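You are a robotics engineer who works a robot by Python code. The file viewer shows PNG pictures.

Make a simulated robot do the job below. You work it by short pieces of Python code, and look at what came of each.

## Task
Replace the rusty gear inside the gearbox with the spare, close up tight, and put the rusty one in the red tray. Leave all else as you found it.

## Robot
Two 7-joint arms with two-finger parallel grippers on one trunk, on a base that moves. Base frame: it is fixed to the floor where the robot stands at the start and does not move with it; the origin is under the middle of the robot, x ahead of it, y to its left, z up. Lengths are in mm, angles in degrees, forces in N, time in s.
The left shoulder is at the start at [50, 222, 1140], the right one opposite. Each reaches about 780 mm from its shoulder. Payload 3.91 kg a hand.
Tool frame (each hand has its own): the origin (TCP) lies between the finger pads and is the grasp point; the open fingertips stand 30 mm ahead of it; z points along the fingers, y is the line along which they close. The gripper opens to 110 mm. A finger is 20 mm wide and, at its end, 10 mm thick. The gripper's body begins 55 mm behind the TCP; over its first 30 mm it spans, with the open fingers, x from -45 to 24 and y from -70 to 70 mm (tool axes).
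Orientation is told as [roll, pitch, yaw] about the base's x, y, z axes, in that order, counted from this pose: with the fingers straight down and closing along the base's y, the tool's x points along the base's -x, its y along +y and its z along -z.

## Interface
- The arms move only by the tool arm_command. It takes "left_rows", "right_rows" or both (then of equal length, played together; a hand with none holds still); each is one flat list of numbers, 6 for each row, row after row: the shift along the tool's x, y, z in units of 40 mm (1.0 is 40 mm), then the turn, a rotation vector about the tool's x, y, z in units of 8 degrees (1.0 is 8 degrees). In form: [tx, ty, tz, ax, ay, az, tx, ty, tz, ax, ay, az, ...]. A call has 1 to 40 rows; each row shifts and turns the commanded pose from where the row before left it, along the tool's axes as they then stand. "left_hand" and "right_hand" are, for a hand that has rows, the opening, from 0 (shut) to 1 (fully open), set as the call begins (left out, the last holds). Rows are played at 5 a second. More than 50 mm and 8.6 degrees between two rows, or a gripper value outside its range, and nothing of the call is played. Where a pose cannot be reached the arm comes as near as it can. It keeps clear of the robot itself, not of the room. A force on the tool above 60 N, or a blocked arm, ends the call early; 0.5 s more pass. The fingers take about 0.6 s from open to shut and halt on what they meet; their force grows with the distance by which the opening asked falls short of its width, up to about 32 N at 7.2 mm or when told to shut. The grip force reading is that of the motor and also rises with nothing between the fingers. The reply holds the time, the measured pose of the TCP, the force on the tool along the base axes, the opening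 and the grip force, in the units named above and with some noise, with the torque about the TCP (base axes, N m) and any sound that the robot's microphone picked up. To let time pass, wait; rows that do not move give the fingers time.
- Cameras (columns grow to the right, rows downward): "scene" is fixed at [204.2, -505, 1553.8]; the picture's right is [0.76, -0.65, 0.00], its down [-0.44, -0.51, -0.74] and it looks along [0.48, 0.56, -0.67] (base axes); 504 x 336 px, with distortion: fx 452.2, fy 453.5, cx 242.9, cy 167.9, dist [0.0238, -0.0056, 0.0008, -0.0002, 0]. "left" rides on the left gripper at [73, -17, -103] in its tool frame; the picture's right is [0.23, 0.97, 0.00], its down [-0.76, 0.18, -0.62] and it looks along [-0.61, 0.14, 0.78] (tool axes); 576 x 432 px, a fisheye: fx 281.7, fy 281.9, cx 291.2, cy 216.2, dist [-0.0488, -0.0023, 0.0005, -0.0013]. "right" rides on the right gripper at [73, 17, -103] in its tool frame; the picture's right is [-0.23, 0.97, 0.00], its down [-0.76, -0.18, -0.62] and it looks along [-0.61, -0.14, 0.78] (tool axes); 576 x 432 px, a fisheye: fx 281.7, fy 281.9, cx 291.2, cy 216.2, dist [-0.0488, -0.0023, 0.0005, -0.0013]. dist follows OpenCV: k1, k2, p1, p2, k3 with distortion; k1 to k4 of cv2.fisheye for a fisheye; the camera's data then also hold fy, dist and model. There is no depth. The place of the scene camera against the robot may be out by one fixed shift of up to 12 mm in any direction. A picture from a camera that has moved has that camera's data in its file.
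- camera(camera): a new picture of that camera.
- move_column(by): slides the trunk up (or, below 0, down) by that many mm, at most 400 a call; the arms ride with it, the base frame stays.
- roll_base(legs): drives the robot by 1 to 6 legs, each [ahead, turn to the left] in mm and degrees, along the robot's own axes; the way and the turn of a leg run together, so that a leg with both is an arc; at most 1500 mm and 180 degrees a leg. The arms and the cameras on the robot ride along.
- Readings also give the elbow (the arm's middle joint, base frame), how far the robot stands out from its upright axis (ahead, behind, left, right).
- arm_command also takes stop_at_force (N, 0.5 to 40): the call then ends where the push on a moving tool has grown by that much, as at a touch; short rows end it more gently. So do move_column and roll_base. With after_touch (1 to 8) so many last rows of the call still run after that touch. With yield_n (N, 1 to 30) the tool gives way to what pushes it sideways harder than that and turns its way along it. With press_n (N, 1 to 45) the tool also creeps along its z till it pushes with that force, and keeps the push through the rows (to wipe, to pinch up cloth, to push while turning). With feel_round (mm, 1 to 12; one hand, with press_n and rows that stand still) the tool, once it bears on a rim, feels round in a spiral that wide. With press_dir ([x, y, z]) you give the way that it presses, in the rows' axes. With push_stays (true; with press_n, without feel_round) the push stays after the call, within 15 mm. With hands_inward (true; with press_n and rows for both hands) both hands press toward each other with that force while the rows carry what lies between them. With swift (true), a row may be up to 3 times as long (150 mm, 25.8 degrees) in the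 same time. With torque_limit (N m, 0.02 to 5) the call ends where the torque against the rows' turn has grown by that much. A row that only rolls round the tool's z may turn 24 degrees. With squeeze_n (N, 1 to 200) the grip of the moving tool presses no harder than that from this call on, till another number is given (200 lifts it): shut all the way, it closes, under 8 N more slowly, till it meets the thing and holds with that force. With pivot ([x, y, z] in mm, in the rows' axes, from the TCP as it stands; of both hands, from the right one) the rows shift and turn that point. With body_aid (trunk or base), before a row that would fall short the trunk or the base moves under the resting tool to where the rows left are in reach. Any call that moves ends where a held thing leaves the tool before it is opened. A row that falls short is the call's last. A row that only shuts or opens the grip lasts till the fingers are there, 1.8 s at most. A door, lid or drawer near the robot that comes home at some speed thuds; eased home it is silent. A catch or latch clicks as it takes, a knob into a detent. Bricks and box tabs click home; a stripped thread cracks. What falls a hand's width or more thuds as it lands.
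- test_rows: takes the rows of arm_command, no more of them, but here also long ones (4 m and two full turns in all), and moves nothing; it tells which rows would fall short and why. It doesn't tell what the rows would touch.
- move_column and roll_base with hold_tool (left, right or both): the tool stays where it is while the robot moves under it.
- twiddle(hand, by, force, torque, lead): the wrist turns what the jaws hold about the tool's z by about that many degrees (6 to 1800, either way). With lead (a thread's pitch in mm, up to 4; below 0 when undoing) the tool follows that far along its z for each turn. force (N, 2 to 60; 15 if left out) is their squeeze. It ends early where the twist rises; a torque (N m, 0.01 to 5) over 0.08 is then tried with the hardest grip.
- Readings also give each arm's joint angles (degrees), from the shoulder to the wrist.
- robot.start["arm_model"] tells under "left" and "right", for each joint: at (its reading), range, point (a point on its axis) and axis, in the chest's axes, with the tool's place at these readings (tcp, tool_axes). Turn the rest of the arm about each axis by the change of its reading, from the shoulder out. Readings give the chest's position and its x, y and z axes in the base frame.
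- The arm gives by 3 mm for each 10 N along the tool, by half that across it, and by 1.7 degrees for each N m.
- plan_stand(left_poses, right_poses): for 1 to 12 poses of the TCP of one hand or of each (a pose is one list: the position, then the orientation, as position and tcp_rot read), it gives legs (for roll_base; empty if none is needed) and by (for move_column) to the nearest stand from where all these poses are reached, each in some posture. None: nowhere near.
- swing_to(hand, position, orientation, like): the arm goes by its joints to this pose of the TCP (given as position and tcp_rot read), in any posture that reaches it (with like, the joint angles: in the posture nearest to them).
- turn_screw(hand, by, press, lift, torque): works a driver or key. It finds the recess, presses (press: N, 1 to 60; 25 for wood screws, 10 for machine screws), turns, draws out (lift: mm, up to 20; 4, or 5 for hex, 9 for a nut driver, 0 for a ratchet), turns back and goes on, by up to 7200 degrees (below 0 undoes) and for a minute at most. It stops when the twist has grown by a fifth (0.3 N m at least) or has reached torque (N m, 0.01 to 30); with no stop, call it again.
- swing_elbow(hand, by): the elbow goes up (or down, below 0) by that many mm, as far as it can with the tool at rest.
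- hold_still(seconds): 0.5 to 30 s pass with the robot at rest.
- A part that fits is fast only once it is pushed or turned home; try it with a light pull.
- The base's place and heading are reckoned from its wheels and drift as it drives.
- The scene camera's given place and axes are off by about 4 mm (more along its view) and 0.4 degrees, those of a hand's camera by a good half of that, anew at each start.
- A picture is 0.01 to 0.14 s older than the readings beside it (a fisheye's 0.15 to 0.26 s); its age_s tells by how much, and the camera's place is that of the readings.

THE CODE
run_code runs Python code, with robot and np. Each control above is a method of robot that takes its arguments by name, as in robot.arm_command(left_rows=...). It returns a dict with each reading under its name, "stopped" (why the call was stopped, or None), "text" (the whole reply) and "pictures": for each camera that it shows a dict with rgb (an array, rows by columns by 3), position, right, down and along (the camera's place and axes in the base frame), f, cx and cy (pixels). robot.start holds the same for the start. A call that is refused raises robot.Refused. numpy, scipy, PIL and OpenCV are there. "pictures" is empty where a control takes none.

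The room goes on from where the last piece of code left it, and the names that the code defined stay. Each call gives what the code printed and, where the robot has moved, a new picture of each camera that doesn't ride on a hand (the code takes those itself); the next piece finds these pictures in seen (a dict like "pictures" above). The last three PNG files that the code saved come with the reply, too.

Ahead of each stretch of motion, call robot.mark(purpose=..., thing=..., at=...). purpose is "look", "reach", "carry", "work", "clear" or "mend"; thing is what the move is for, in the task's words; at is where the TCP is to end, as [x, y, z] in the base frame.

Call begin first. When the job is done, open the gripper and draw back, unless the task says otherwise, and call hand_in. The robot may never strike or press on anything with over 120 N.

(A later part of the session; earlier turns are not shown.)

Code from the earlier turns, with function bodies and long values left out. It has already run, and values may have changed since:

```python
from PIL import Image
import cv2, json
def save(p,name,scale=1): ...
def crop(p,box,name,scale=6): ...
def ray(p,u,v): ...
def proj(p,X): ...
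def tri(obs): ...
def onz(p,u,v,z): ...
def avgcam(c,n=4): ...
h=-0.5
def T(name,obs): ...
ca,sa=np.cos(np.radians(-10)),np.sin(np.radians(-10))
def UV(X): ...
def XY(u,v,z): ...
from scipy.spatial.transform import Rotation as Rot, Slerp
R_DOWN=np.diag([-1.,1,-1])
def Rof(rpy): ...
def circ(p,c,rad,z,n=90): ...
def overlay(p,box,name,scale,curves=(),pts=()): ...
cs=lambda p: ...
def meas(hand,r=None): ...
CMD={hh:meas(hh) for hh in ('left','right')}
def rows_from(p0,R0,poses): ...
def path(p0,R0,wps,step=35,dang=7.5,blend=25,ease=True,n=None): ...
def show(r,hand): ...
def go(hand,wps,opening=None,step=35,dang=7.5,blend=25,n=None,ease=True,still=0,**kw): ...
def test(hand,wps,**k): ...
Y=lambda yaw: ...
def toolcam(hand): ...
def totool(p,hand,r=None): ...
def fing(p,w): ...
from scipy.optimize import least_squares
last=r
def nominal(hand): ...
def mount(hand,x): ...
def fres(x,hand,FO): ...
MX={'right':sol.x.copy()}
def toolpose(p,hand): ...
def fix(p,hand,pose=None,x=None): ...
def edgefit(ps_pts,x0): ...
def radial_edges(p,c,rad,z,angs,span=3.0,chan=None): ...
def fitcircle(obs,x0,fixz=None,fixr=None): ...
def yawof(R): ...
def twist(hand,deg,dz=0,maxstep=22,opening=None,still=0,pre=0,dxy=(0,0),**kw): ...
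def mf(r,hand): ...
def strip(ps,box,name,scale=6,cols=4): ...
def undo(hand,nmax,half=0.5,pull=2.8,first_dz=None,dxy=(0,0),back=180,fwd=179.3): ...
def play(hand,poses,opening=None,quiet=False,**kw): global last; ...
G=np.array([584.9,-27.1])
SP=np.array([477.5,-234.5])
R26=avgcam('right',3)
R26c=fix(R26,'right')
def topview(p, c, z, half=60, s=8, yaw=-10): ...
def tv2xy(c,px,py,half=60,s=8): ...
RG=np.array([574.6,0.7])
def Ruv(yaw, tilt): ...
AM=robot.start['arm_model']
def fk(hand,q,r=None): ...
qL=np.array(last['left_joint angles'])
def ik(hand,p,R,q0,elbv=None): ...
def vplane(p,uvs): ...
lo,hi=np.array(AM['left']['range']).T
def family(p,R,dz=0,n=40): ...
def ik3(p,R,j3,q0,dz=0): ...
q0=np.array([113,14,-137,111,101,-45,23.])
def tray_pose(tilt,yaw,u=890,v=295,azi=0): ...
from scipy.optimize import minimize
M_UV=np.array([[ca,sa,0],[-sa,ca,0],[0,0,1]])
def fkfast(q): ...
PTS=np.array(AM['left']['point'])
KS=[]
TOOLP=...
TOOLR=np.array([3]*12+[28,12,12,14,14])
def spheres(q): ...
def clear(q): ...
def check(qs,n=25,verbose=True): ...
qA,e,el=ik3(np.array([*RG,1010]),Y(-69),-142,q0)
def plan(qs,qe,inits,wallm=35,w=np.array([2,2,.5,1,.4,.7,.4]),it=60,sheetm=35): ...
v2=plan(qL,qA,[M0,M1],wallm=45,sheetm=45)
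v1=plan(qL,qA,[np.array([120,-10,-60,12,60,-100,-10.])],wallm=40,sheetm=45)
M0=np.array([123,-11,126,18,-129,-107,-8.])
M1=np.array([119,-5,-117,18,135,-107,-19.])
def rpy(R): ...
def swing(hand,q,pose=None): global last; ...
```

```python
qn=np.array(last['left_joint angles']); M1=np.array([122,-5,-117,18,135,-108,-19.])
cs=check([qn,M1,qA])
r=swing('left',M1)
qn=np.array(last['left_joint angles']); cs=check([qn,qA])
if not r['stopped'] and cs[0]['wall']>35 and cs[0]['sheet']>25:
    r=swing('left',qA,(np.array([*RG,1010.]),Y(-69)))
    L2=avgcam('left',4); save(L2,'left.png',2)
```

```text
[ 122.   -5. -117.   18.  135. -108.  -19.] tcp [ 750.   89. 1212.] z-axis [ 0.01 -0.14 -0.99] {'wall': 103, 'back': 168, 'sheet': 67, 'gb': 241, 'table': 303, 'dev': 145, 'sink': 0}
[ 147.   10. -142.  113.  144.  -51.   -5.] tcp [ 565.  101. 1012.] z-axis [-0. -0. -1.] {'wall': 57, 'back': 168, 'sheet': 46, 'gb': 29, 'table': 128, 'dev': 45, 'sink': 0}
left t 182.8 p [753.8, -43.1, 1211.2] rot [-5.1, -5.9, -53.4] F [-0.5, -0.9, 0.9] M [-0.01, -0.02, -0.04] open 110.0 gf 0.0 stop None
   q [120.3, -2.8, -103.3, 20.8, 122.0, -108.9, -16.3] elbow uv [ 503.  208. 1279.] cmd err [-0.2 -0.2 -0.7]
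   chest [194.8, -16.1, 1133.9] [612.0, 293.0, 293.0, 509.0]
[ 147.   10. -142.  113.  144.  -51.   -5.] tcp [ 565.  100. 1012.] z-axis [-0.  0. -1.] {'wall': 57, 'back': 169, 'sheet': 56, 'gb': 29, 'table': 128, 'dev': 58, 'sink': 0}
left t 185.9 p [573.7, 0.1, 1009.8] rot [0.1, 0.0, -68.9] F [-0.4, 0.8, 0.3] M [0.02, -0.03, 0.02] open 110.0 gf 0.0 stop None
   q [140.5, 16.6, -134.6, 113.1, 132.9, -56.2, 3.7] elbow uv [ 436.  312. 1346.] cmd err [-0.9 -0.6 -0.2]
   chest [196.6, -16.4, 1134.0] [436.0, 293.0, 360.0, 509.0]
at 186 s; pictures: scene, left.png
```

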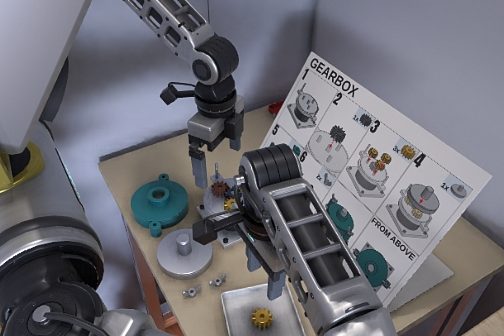

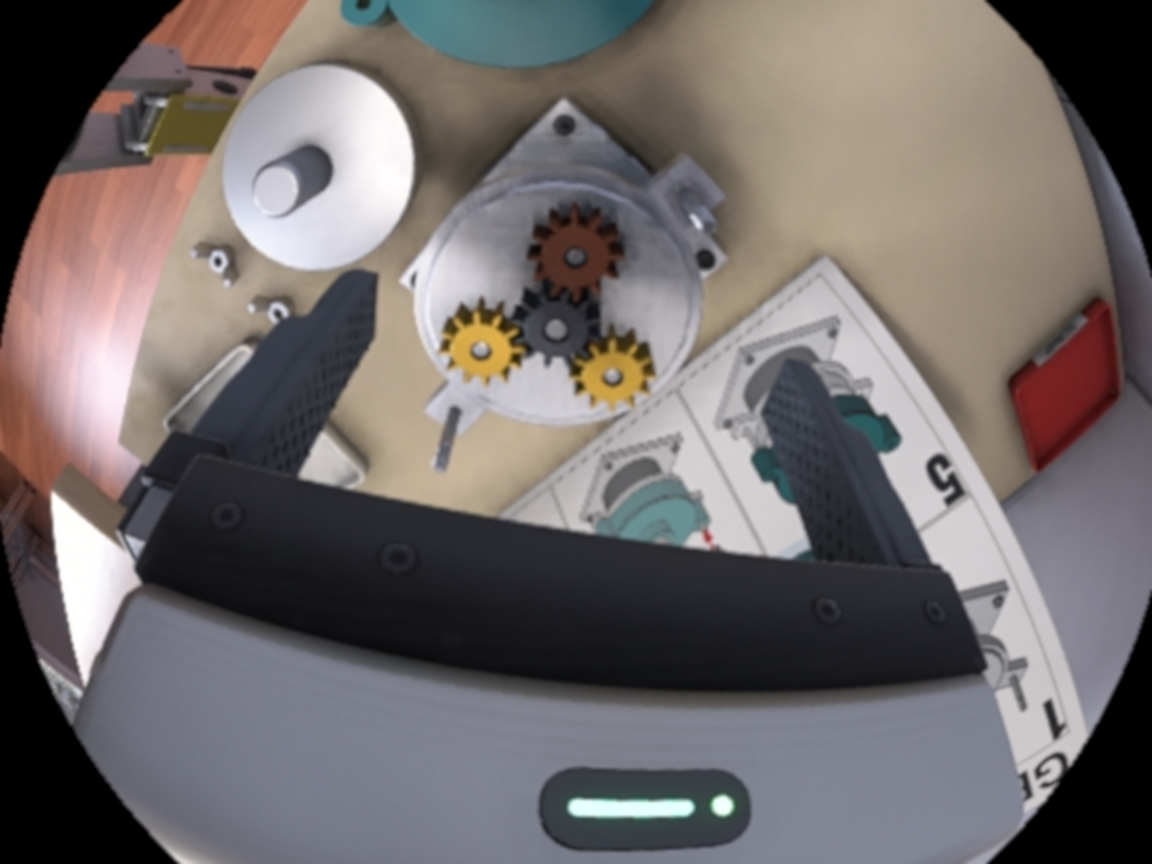

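```python
crop(L2,(160,125,200,180),'a.png',20)
crop(L2,(370,170,410,215),'b.png',20)
MX['left']=np.zeros(8); L2c=fix(L2,'left'); print(toolpose(L2,'left'))
Image.fromarray(topview(L2c,G,926,s=10)).save('c.png')
```

```text
(array([ 573.99573838,    1.39067029, 1010.72283884]), array([[-3.62770358e-01,  9.31876764e-01,  1.83403799e-03],
       [ 9.31877576e-01,  3.62772141e-01, -7.45742626e-04],
       [-1.36027812e-03,  1.43856556e-03, -9.99998040e-01]]))
at 186 s; pictures: a.png, b.png, c.png
```

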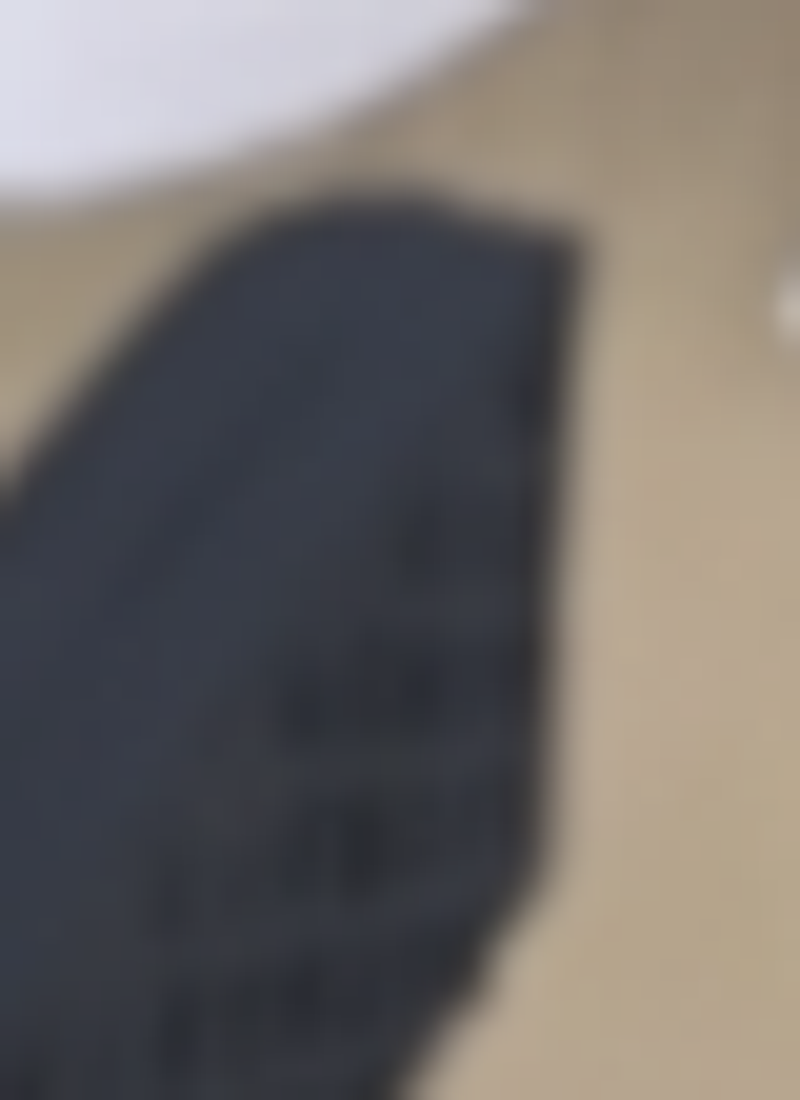

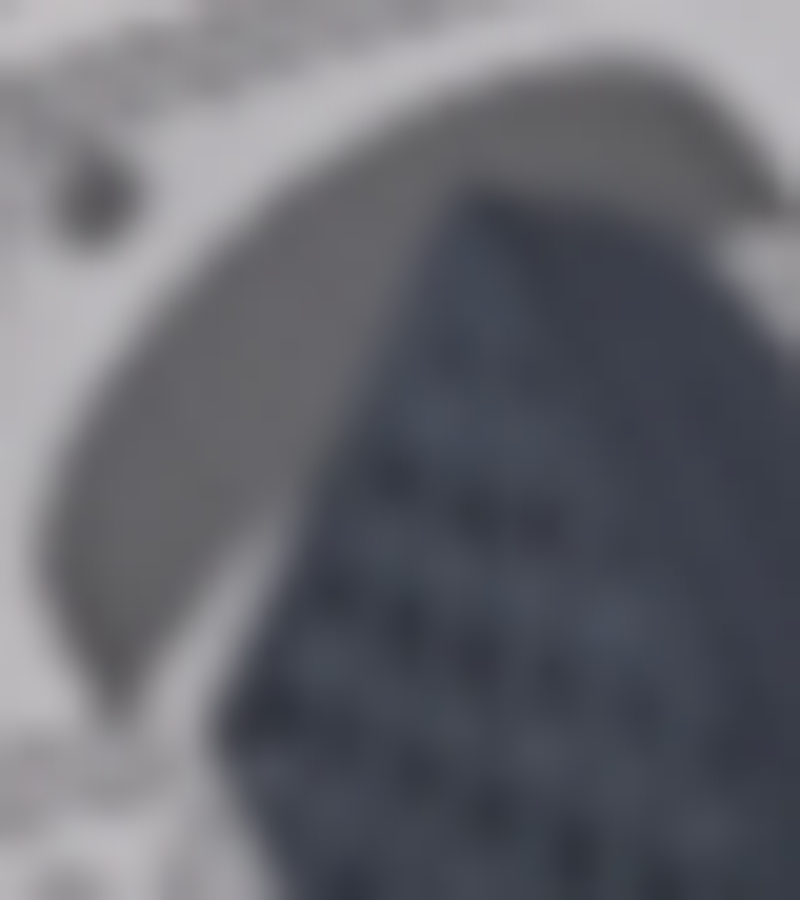

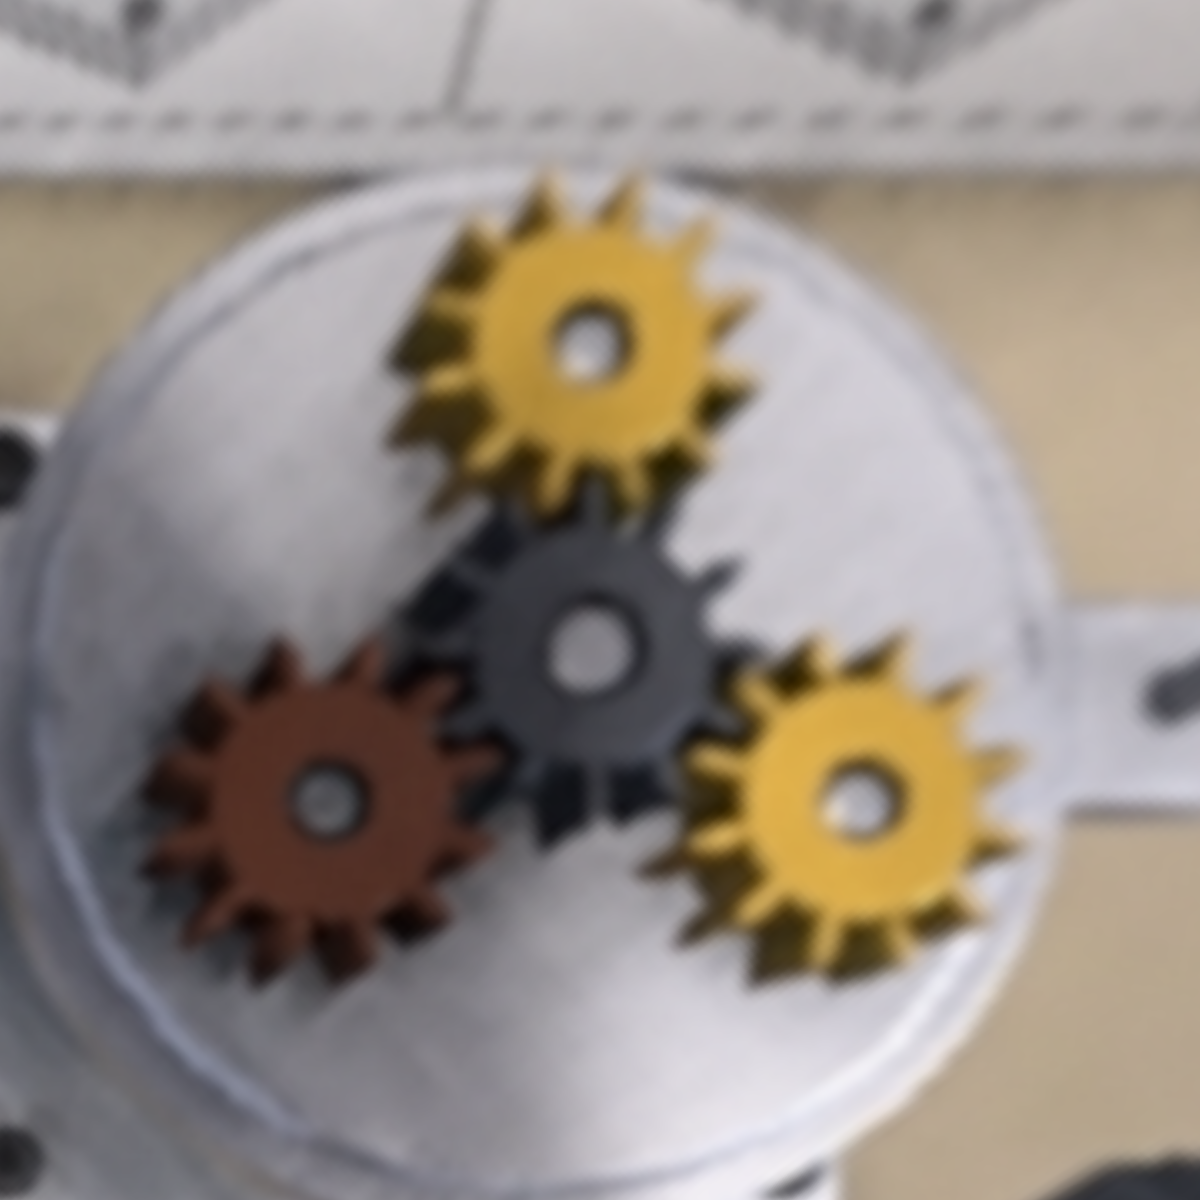

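```python
FOL=[(110,-1,10,160+590/20,125+228/20),(110,-1,-10,160+550/20,125+875/20),(110,1,10,370+455/20,170+172/20),(110,1,-10,370+205/20,170+745/20)]
def fresL(x):
    q=mount('left',x); res=[]
    for w,s,xx,u,v in FOL: res+=list((proj(q,[xx*(1+x[7]/10),s*(w+x[6])/2,30])[0]-[u+h,v+h])/0.4)
    return np.array(res+list(x[:3]/1.6)+list(x[3:6]/0.2)+[(x[6]-1.6)/.5,(x[7]+.3)/0.3])
sol=least_squares(fresL,np.zeros(8)); print(sol.x.round(2),(sol.fun[:8]*.4).round(1))
L2n=fix(L2,'left',x=np.zeros(8)); MX['left']=sol.x; L2c=fix(L2,'left')
def back(px,py): return proj(L2n,[*tv2xy(G,px,py,60,10),926])[0]
for z in (924,926,928,930):
    Xs=[onz(L2c,*back(*q),z) for q in [(595,648),(592,342),(328,800),(862,800)]]; print(z,[x[:2].round(1) for x in Xs],np.linalg.norm(Xs[2]-Xs[3]).round(1))
for nm,q,uv in [('sun',(595,648),(490+447/12,130+575/12)),('p0',(592,342),(490+378/12,130+863/12)),('rust',(328,800),(490+655/12,130+395/12)),('p2',(862,800),(490+287/12,130+460/12))]:
    T(nm,[(L2c,*(back(*q)-h)),(R26c,*uv)])
```

```text
[-1.8   0.56  3.9   0.14  0.06 -0.16  2.11 -0.1 ] [-0.1 -0.   0.2  0.3  0.3  0.3 -0.5 -0.7]
924 [array([580.6, -26.1]), array([610.5, -31. ]), array([570.4,   2.4]), array([561.3, -49.6])] 52.8
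926 [array([580.1, -25.2]), array([609.7, -30. ]), array([570. ,   3.1]), array([561. , -48.4])] 52.3
928 [array([579.6, -24.2]), array([608.8, -29. ]), array([569.6,   3.7]), array([560.7, -47.2])] 51.7
930 [array([579.1, -23.3]), array([608., -28.]), array([569.2,   4.4]), array([560.4, -46. ])] 51.1
sun [582.1 -26.5 925.8] [2.1, 2.1]
p0 [611.8 -31.4 925.8] [2.1, 2.1]
rust [571.9   2.1 926.4] [2.2, 2.2]
p2 [562.9 -49.6 926.4] [2.2, 2.2]
at 186 s; pictures: none, as the robot has not moved
```

```python
def play2(pl,pr,ol=None,orr=None,**kw):
    global last
    n=max(len(pl),len(pr)); pl=pl+[pl[-1]]*(n-len(pl)); pr=pr+[pr[-1]]*(n-len(pr))
    a=dict(left_rows=rows_from(*CMD['left'],pl),right_rows=rows_from(*CMD['right'],pr))
    if ol is not None: a['left_hand']=ol/110
    if orr is not None: a['right_hand']=orr/110
    r=robot.arm_command(**a,**kw); last=r
    CMD['left'],CMD['right']=pl[-1],pr[-1]
    if r['stopped']: CMD['left'],CMD['right']=meas('left'),meas('right')
    show(r,'left'); show(r,'right'); print('   chest',r['chest position'],r['stands out']); return r
R27=avgcam('right',3); R27c=fix(R27,'right'); print(toolpose(R27,'right')[0],toolpose(R26,'right')[0])
d=cv2.phaseCorrelate(cv2.cvtColor(R26['rgb'],cv2.COLOR_RGB2GRAY)[60:180,220:370].astype(np.float32),cv2.cvtColor(R27['rgb'],cv2.COLOR_RGB2GRAY)[60:180,220:370].astype(np.float32)); print(d)
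Xs=tv2xy(SP,420,405,30,14); print('spare',Xs,Xs-toolpose(R26,'right')[0][:2])
spt=CMD['right'][0][:2]+Xs-toolpose(R26,'right')[0][:2]
pL=CMD['left'][0]+[-3.5,1.3,-38]
robot.mark(purpose='reach',thing='rusty gear',at=list(pL))
r=play2(path(*CMD['left'],[(pL,None)],n=6),path(*CMD['right'],[([*spt,915],Y(-11))],n=6),ol=47,orr=48)
L3=avgcam('left',4); L3c=fix(L3,'left'); R28=avgcam('right',3); R28c=fix(R28,'right'); print(toolpose(L3,'left')[0],toolpose(R28,'right')[0])
crop(L3,(200,90,390,240),'a.png',7)
Image.fromarray(topview(L3c,toolpose(L3,'left')[0],927,45,12)).save('b.png')
Image.fromarray(topview(R28c,toolpose(R28,'right')[0],865,30,14)).save('c.png')
```

```text
[ 476.57948912 -235.407319    998.52994296] [ 476.29317123 -235.56128357  998.19827304]
((-0.16592218014889681, -0.1586064070171176), 0.9913102757136028)
spare [ 478.55515116 -234.68605162] [2.26197993 0.87523196]
left t 187.6 p [570.8, 2.0, 971.5] rot [0.0, -0.1, -68.9] F [-0.1, 0.1, -0.6] M [-0.03, 0.0, -0.02] open 47.2 gf 0.1 stop None
   q [131.3, 20.1, -130.4, 115.2, 120.7, -56.7, 12.3] elbow uv [ 467.  329. 1311.] cmd err [-0.3  0.  -0.5]
    ["left joints allow a turn about the tool's z of: [190.0, -170.0]", "right joints allow a turn about the tool's z of: [270.0, -70.0]"]
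right t 187.6 p [478.6, -235.5, 913.5] rot [0.0, 0.1, -11.1] F [0.4, -0.8, 0.3] M [-0.02, 0.0, -0.04] open 47.8 gf 0.1 stop None
   q [84.8, 52.9, -91.3, 132.4, -95.9, 88.1, -98.9] elbow uv [ 442. -429. 1114.] cmd err [-1.2 -1.9 -1.5]
    ["left joints allow a turn about the tool's z of: [190.0, -170.0]", "right joints allow a turn about the tool's z of: [270.0, -70.0]"]
   chest [195.7, -17.0, 1134.4] [427.0, 293.0, 377.0, 507.0]
[570.2010982    4.03268908 973.53806262] [ 479.9283058  -235.30676409  913.44167975]
at 188 s; pictures: scene, a.png, b.png, c.png
```

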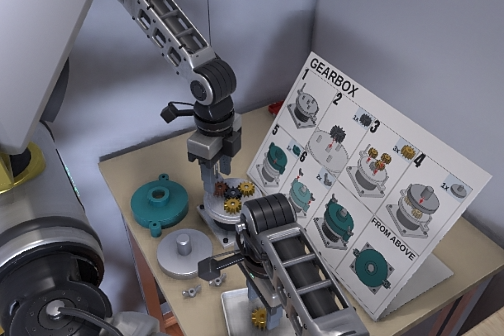

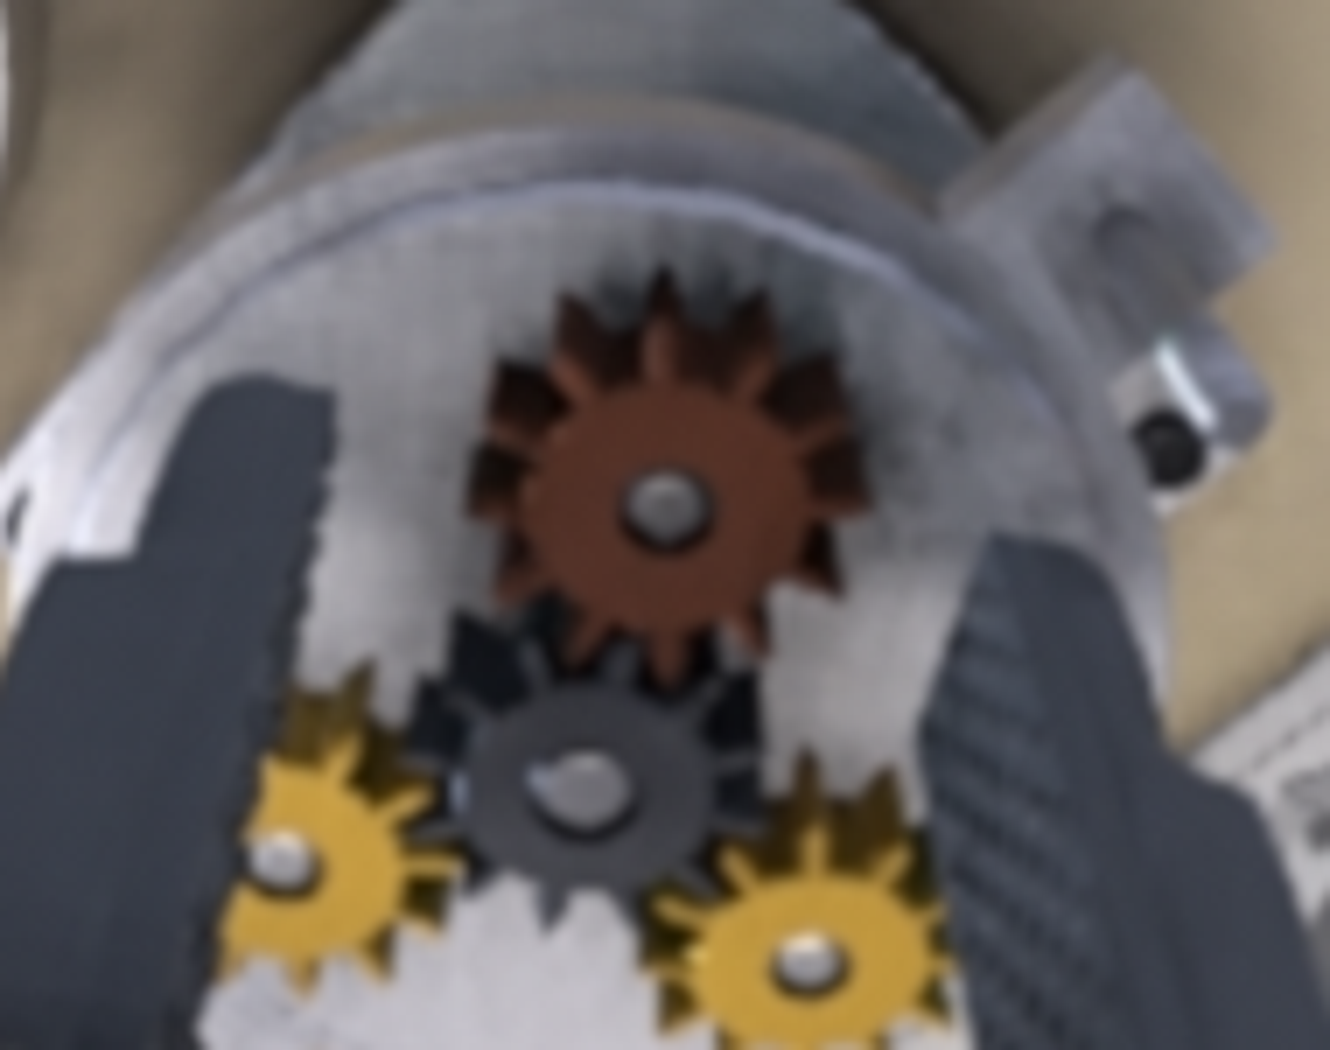

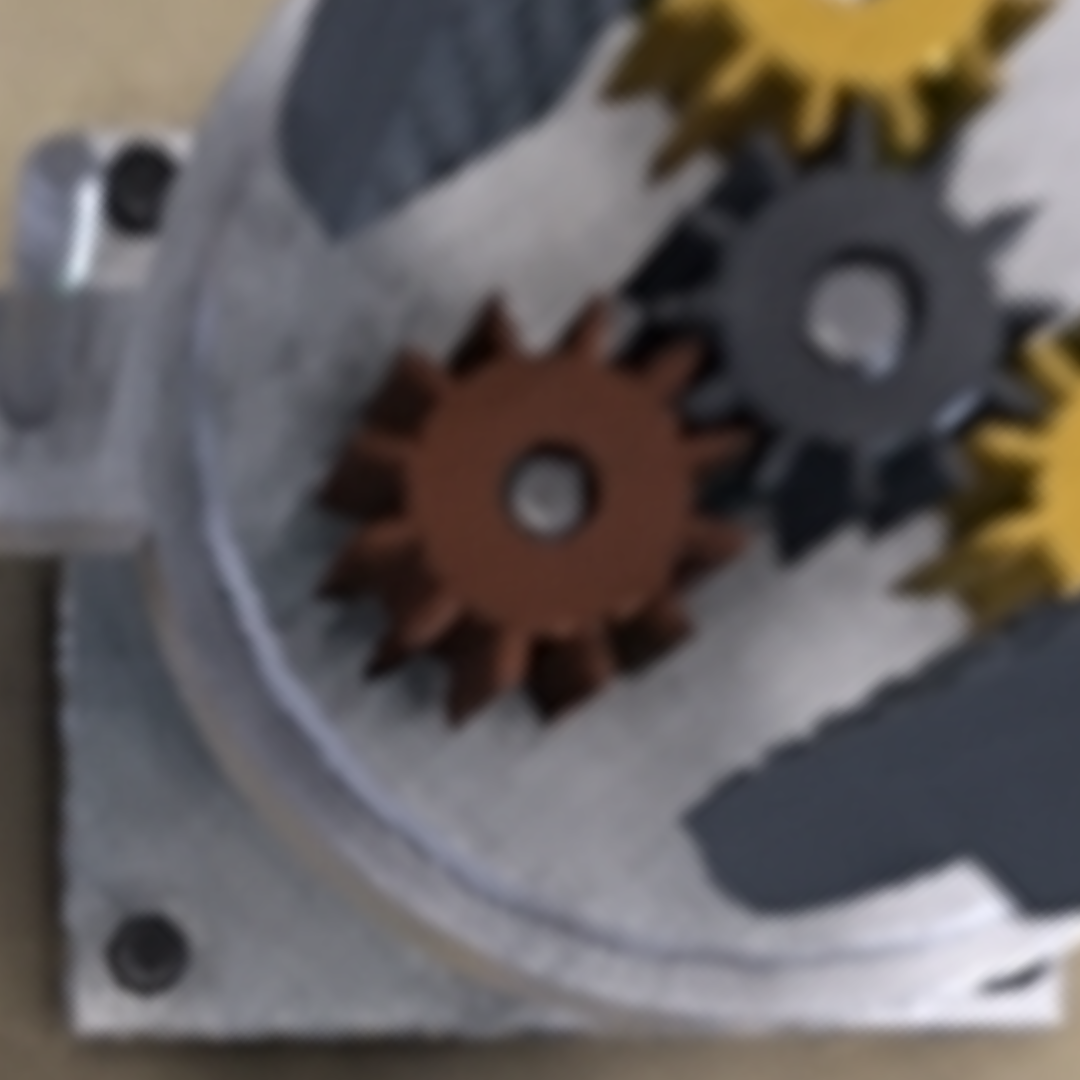

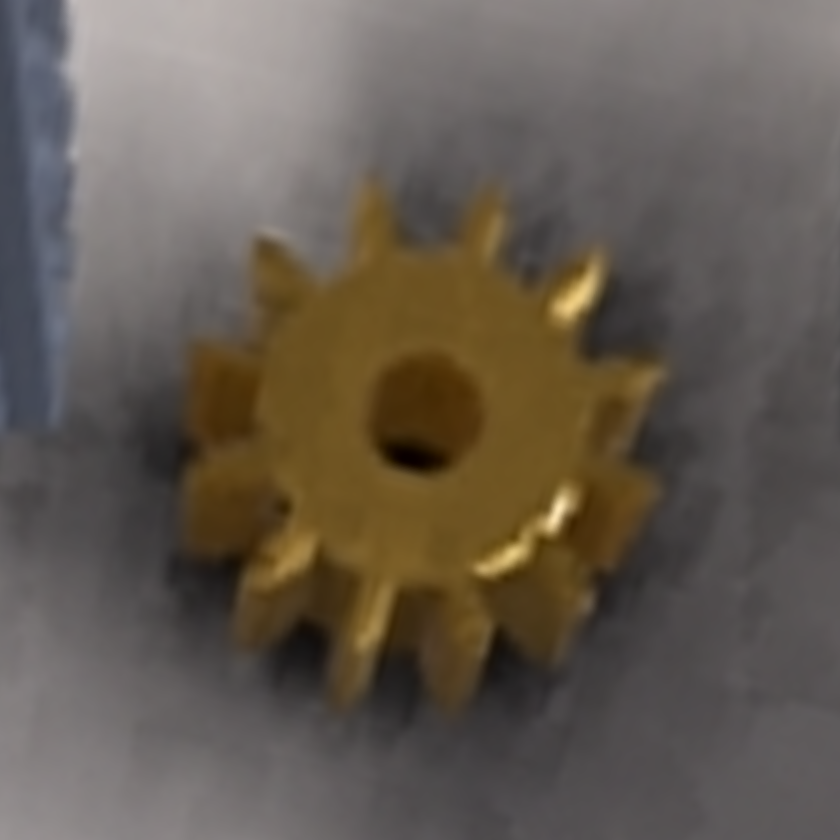

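```python
robot.mark(purpose='reach',thing='rusty gear',at=list(CMD['left'][0]))
r=robot.swing_elbow(hand='left',by=45); last=r; show(r,'left'); print(r['stands out'],r['chest position'])
L4=avgcam('left',4); L4c=fix(L4,'left'); print(toolpose(L4,'left')[0])
Image.fromarray(topview(L4c,toolpose(L4,'left')[0],927,45,12)).save('b.png')
```

```text
left t 188.4 p [570.5, 1.6, 971.7] rot [0.1, 0.0, -68.9] F [-0.6, 0.0, 0.1] M [0.01, -0.03, -0.01] open 47.2 gf 0.0 stop None
   q [141.4, 9.8, -142.5, 115.2, 136.8, -45.3, 0.7] elbow uv [ 438.  279. 1354.] cmd err [-0.6 -0.4 -0.3]
[427.0, 293.0, 324.0, 507.0] [195.4, -17.3, 1134.4]
[5.71053292e+02 9.48157116e-01 9.72711915e+02]
at 188 s; pictures: scene, b.png
```

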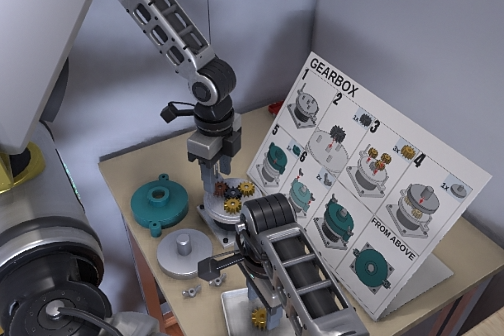

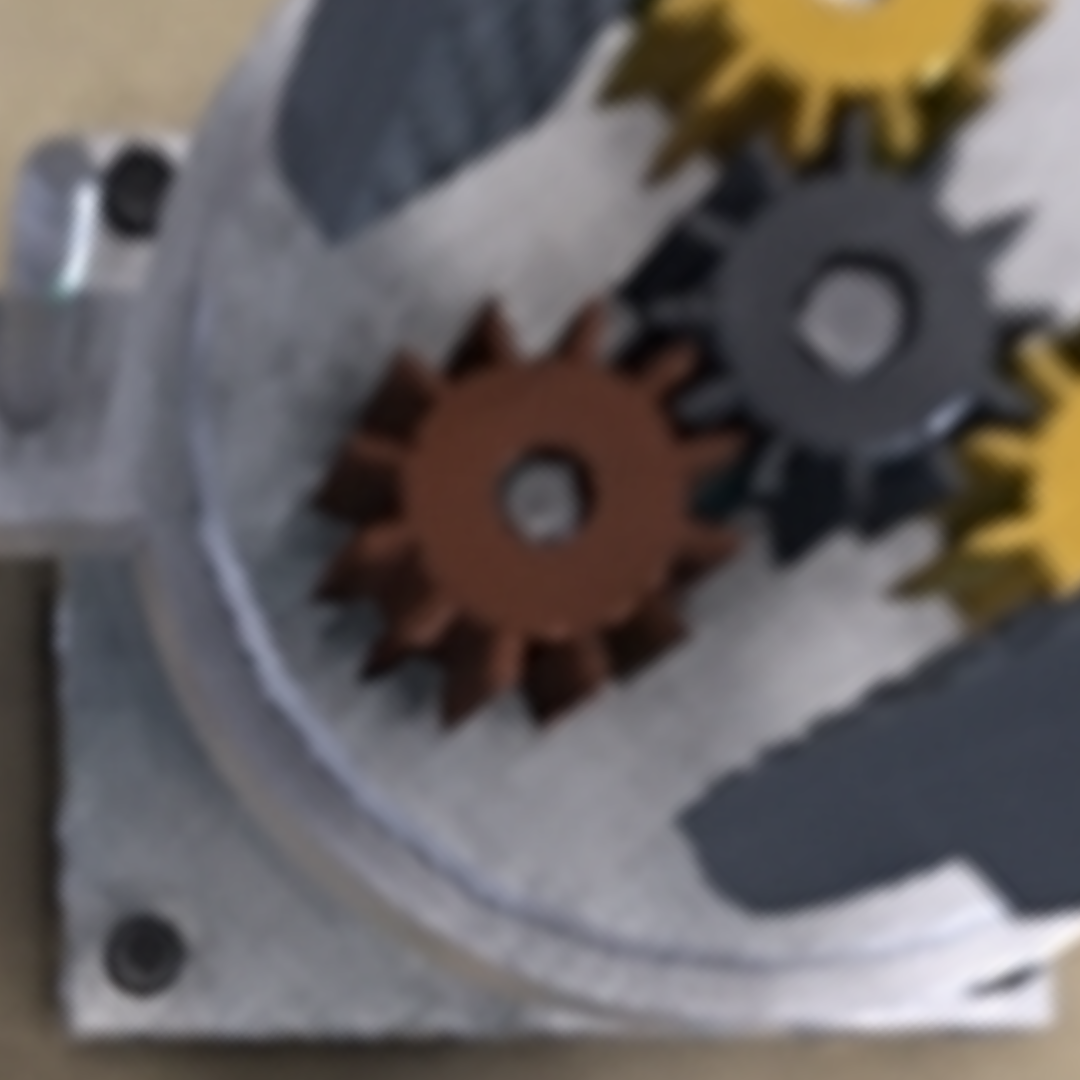

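```python
FOL+=[(47.2,-1,10,200+335/7,90+393/7),(47.2,1,10,200+992/7,90+533/7),(47.2,1,-10,200+918/7,90+730/7)]
L4o=L4c; tpo=toolpose(L4,'left')[0]
uvs=[proj(L4o,[*tv2xy(tpo,px,py,45,12),927])[0] for px,py in [(547,497),(857,315)]]
sol=least_squares(fresL,np.zeros(8)); print(sol.x.round(2),(sol.fun[:14]*.4).round(1)); MX['left']=sol.x
L4c=fix(L4,'left')
for dz in (-44,-46,-48):
    a,b=[onz(L4c,*uv,tpo[2]+dz)-tpo for uv in uvs]; print(dz,a.round(1),np.linalg.norm(a-b).round(2))
a=onz(L4c,*uvs[0],tpo[2]-45.7)-tpo
pL=CMD['left'][0]+[a[0],a[1],-27.5]
b=tv2xy([0,0],427,413,30,14); print(a,b)
pR=CMD['right'][0]+[b[0],b[1],885.5-913.5]
robot.mark(purpose='reach',thing='rusty gear',at=list(pL))
r=play2(path(*CMD['left'],[(pL+[0,0,17],None),(pL,None)],n=5,blend=4),path(*CMD['right'],[(pR+[0,0,17],None),(pR,None)],n=5,blend=4),stop_at_force=8)
L5=avgcam('left',3); R29=avgcam('right',3)
crop(L5,(200,90,390,240),'a.png',6); crop(R29,(200,90,390,240),'b.png',6)
```

```text
[-1.71  0.35  3.6   0.08  0.05 -0.14  2.44 -0.29] [-0.1  0.2  0.3 -0.2  0.4  0.4 -0.2 -1.2  0.1 -0.  -0.1 -0.4 -0.4  1.1]
-44 [  2.9  -0.6 -44. ] 29.68
-46 [  3.5  -1.5 -46. ] 30.09
-48 [  4.1  -2.3 -48. ] 30.51
[  3.43474714  -1.32796919 -45.7       ] [ 0.40557979 -0.57922797]
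left t 190.2 p [573.4, 0.5, 945.5] rot [0.1, -0.1, -68.9] F [0.5, 0.0, 0.9] M [0.02, -0.03, 0.0] open 47.2 gf 0.0 stop None
   q [133.7, 12.2, -139.6, 114.3, 126.3, -46.1, 8.0] elbow uv [ 465.  293. 1326.] cmd err [-1.1 -0.2  1. ]
    ["left joints allow a turn about the tool's z of: [190.0, -170.0]", "right joints allow a turn about the tool's z of: [270.0, -70.0]"]
right t 190.2 p [480.5, -236.1, 886.8] rot [0.0, 0.1, -11.1] F [0.0, 0.0, 0.3] M [0.04, 0.0, 0.02] open 47.8 gf 0.3 stop None
   q [81.6, 52.6, -94.4, 131.2, -101.1, 85.1, -99.4] elbow uv [ 443. -428. 1104.] cmd err [ 0.3 -1.9 -0.2]
    ["left joints allow a turn about the tool's z of: [190.0, -170.0]", "right joints allow a turn about the tool's z of: [270.0, -70.0]"]
   chest [194.8, -15.6, 1136.1] [432.0, 293.0, 337.0, 507.0]
at 190 s; pictures: scene, a.png, b.png
```

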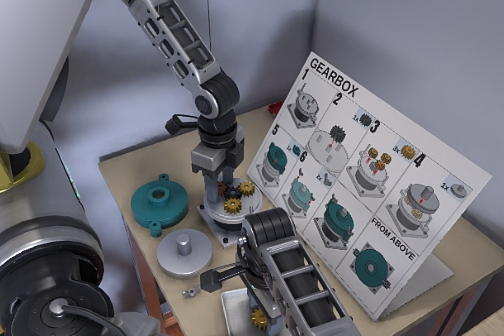

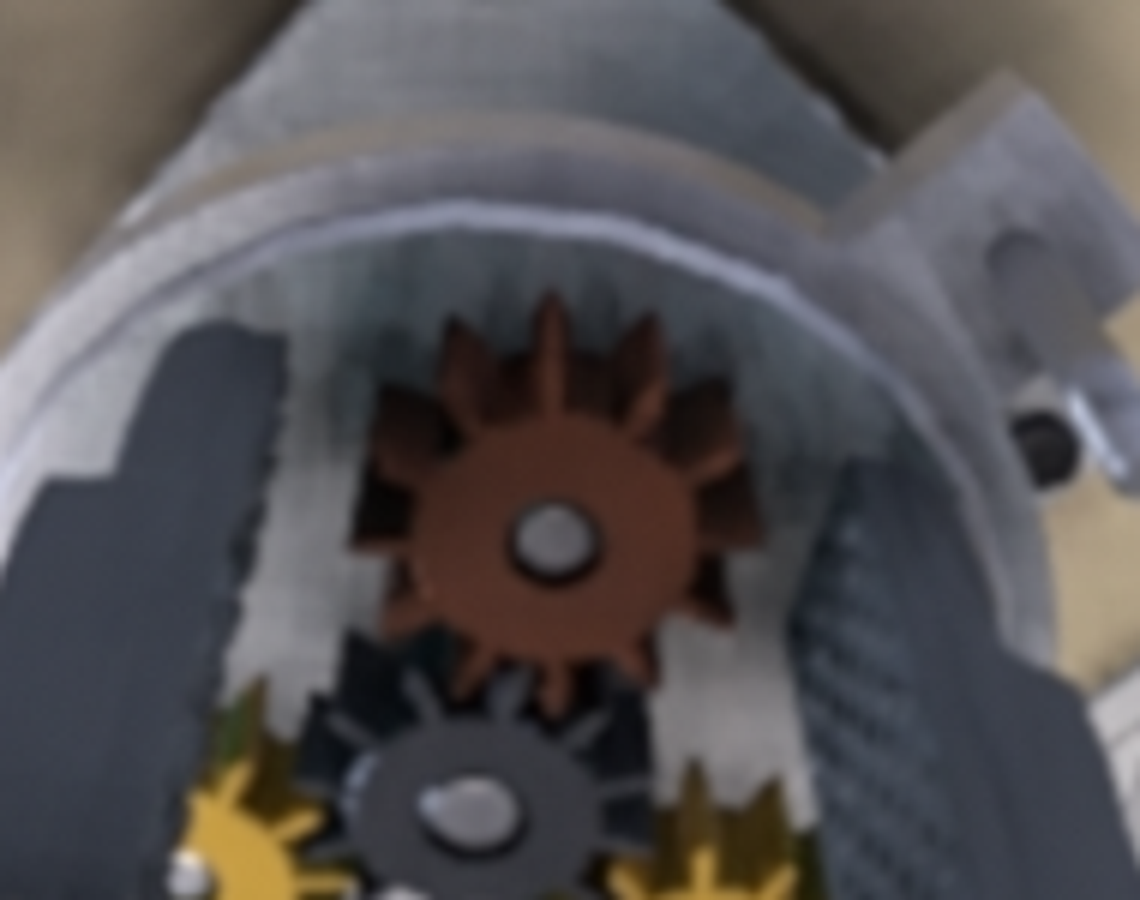

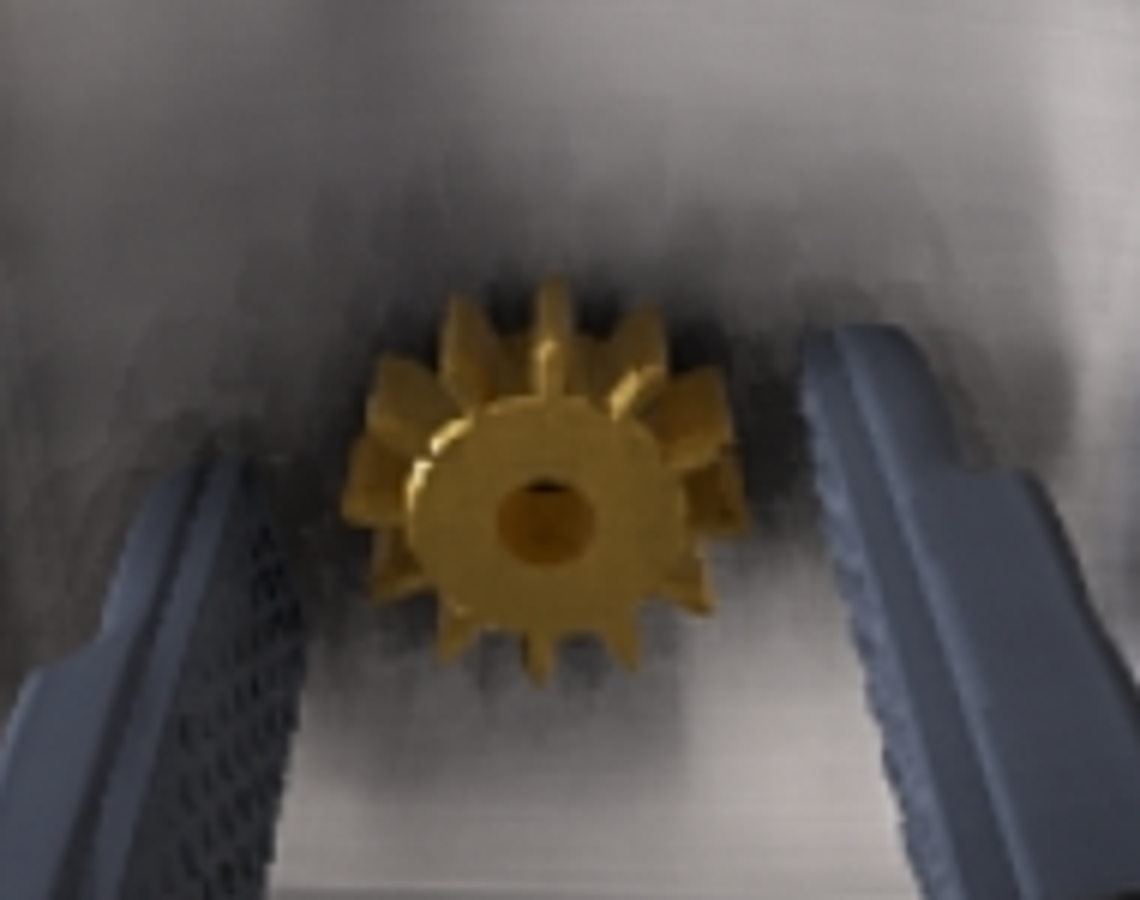

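```python
mR=mount('right',MX['right']); mL=mount('left',MX['left'])
for z in (19,21,23):
    a=onz(mR,200+545/6+h,90+521/6+h,z); w=np.linalg.norm(onz(mR,200+408/6+h,90+521/6+h,z)-onz(mR,200+686/6+h,90+521/6+h,z)); print('R',a.round(1),w.round(2))
for z in (17,19,21):
    a=onz(mL,200+555/6+h,90+541/6+h,z); w=np.linalg.norm(onz(mL,200+412/6+h,90+541/6+h,z)-onz(mL,200+697/6+h,90+541/6+h,z)); print('L',a.round(1),w.round(2))
pR=CMD['right'][0]+[0,0,-1.5]
r=play2([CMD['left']]*3,[(pR,CMD['right'][1])]*3,ol=0,orr=0)
L6=avgcam('left',3); R30=avgcam('right',3)
crop(R30,(200,90,390,240),'b.png',6)
if 30<r['left_opening']<36 and np.linalg.norm(r['left_wrist_force'])<12:
    pL=CMD['left'][0]+[0,0,24]
    robot.mark(purpose='carry',thing='rusty gear',at=list(pL))
    r=go('left',[(pL,None)],n=5,stop_at_force=15); print(r['stands out'])
    L7=avgcam('left',3); crop(L7,(200,90,390,240),'a.png',6)
```

```text
R [ 2.9  0.9 19. ] 23.19
R [ 1.8  0.6 21. ] 23.57
R [ 0.7  0.3 23. ] 23.95
L [ 2.5 -0.  17. ] 22.98
L [ 1.4  0.2 19. ] 23.37
L [ 0.2  0.5 21. ] 23.77
left t 190.9 p [572.9, 0.8, 945.3] rot [0.1, 0.0, -68.9] F [-0.5, -0.3, 0.2] M [0.0, 0.01, -0.01] open 32.5 gf 32.2 stop None
   q [133.7, 12.2, -139.6, 114.5, 126.3, -46.0, 8.1] elbow uv [ 468.  292. 1326.] cmd err [-1.6  0.1  0.8]
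    ['left_mean force: [0.27, 0.5, -0.17]', 'right_mean force: [-0.27, 0.13, 2.26]', "left joints allow a turn about the tool's z of: [190.0, -170.0]", "right joints allow a turn about the tool's z of: [270.0, -70.0]"]
right t 190.9 p [480.4, -236.2, 886.7] rot [0.0, 0.0, -11.1] F [0.6, -0.5, 2.2] M [-0.02, 0.02, 0.01] open 32.5 gf 32.2 stop None
   q [81.6, 52.6, -94.4, 131.2, -101.2, 85.1, -99.4] elbow uv [ 443. -428. 1104.] cmd err [ 0.2 -2.   1.2]
    ['left_mean force: [0.27, 0.5, -0.17]', 'right_mean force: [-0.27, 0.13, 2.26]', "left joints allow a turn about the tool's z of: [190.0, -170.0]", "right joints allow a turn about the tool's z of: [270.0, -70.0]"]
   chest [194.7, -15.6, 1136.1] [431.0, 293.0, 336.0, 507.0]
left t 192.4 p [575.1, 1.2, 968.9] rot [0.0, -0.1, -68.9] F [-0.9, -0.5, -0.7] M [-0.01, 0.0, -0.02] open 32.5 gf 31.9 stop None
   q [131.8, 18.5, -132.3, 114.4, 121.9, -54.9, 11.1] elbow uv [ 468.  318. 1315.] cmd err [0.6 0.5 0.4]
    ["left joints allow a turn about the tool's z of: [190.0, -170.0]"]
[431.0, 293.0, 370.0, 507.0]
at 192 s; pictures: scene, b.png, a.png
```

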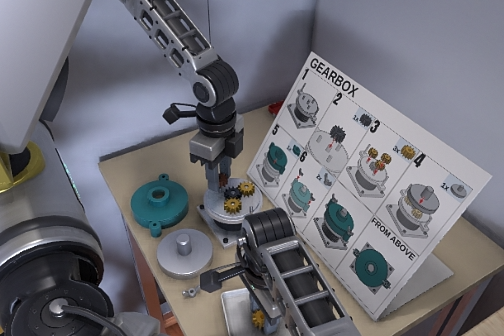

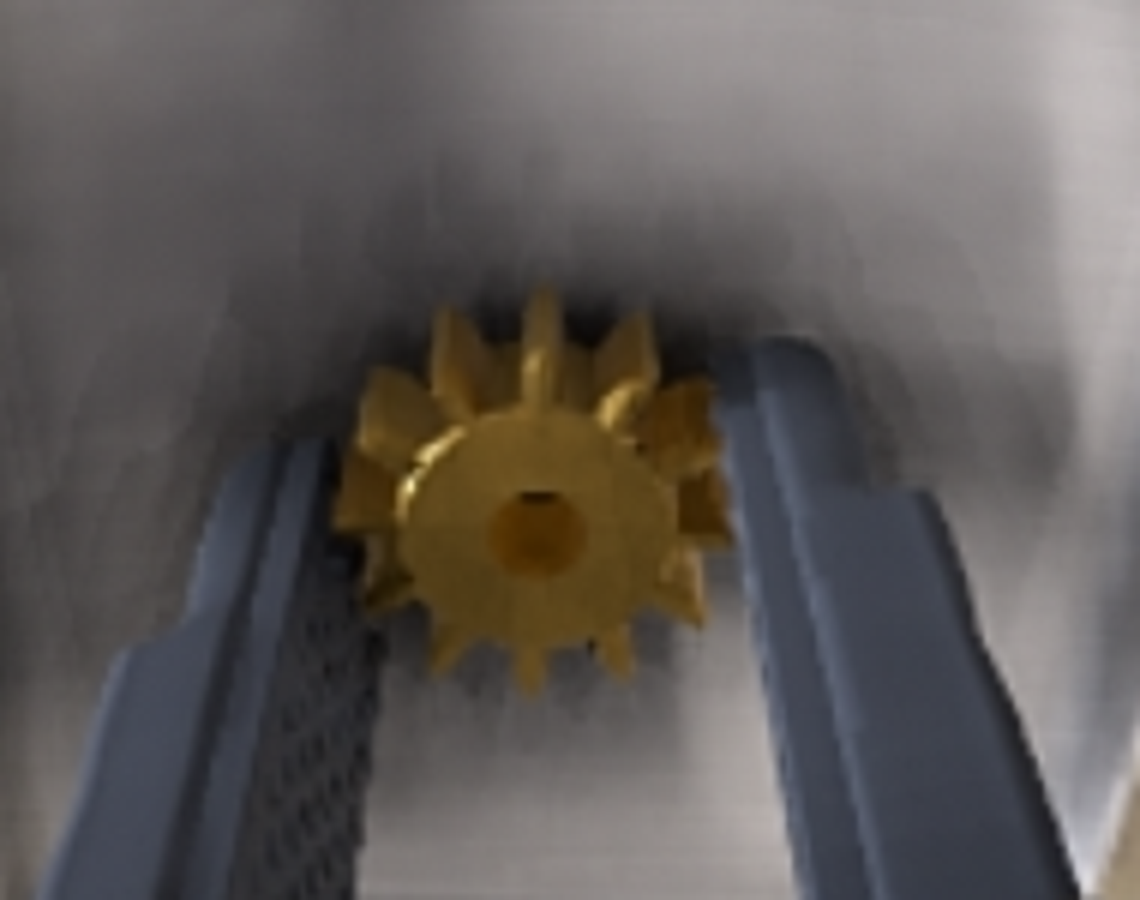

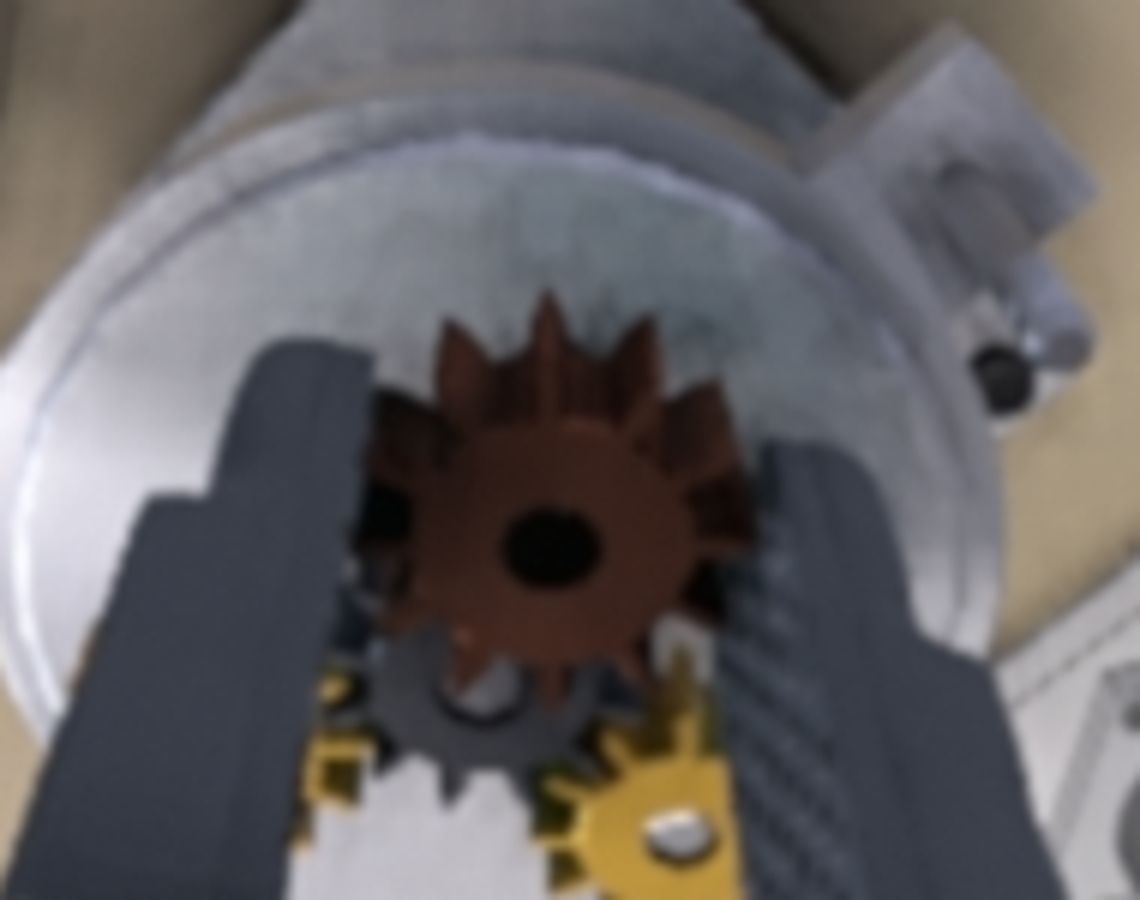

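```python
TOOLP[-4:,1]=[24,-24,28,-28]; TOOLP[-4:-2,2]=26
qn=np.array(last['left_joint angles'])
pT,RT=tray_pose(24,-10,u=884,v=296)
for j3 in (-20,0,25,50):
    for up in (0,50):
        q,e,el=ik3(pT+[0,0,up],RT,j3,np.array([70,5,0,35,0,-70,0.])); print(j3,up,q.round(),round(e,1),el.round(),{k:round(v) for k,v in clear(q).items()})
qT,e,el=ik3(pT+[0,0,45],RT,20,np.array([70,5,0,35,0,-70,0.]))
V=plan(qn,qT,[np.array([125,0,-125,30,130,-100,-10.]),np.array([105,0,-10,20,15,-100,0.])],wallm=20,sheetm=40); check([qn]+V+[qT]);
```

```text
-20 0 [ 63.  13. -20.  42.  23. -78.   3.] 0.0 [ 511.  302. 1021.] {'wall': 34, 'back': 106, 'sheet': 58, 'gb': 75, 'table': 5}
-20 50 [ 67.  13. -20.  44.  23. -84.   3.] 0.0 [ 518.  305. 1039.] {'wall': 33, 'back': 106, 'sheet': 46, 'gb': 94, 'table': 55}
0 0 [ 62.   6.   0.  42.   5. -80.  -5.] 0.0 [ 513.  272. 1014.] {'wall': 34, 'back': 106, 'sheet': 58, 'gb': 59, 'table': 5}
0 50 [ 66.   6.   0.  44.   4. -86.  -4.] 0.0 [ 521.  272. 1032.] {'wall': 34, 'back': 106, 'sheet': 46, 'gb': 77, 'table': 55}
25 0 [ 64.  -3.  25.  42. -18. -78. -14.] 0.0 [ 518.  234. 1021.] {'wall': 34, 'back': 106, 'sheet': 58, 'gb': 55, 'table': 5}
25 50 [ 68.  -4.  25.  44. -20. -85. -15.] 0.0 [ 525.  231. 1040.] {'wall': 34, 'back': 106, 'sheet': 46, 'gb': 64, 'table': 55}
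50 0 [ 69. -11.  50.  42. -41. -74. -23.] 0.0 [ 524.  204. 1044.] {'wall': 34, 'back': 106, 'sheet': 58, 'gb': 51, 'table': 5}
50 50 [ 74. -12.  50.  44. -43. -80. -23.] 0.0 [ 529.  198. 1065.] {'wall': 34, 'back': 106, 'sheet': 46, 'gb': 66, 'table': 55}
cost 1077
[ 114.   18. -105.   40.  117. -111.  -11.] tcp [ 744.  228. 1133.] z-axis [-0.17 -0.07 -0.98] {'wall': 15, 'back': 160, 'sheet': 39, 'gb': -12, 'table': 85, 'dev': 58, 'sink': 0}
[  88.    9.  -15.   28.   14. -111.  -18.] tcp [ 820.  308. 1061.] z-axis [ 0.07  0.06 -1.  ] {'wall': 19, 'back': 118, 'sheet': 38, 'gb': 177, 'table': 175, 'dev': 46, 'sink': 0}
[ 66.  -2.  20.  44. -15. -85. -13.] tcp [874. 296. 933.] z-axis [ 0.41 -0.   -0.91] {'wall': 20, 'back': 99, 'sheet': 39, 'gb': 66, 'table': 50, 'dev': 22, 'sink': 0}
at 192 s; pictures: none, as the robot has not moved
```

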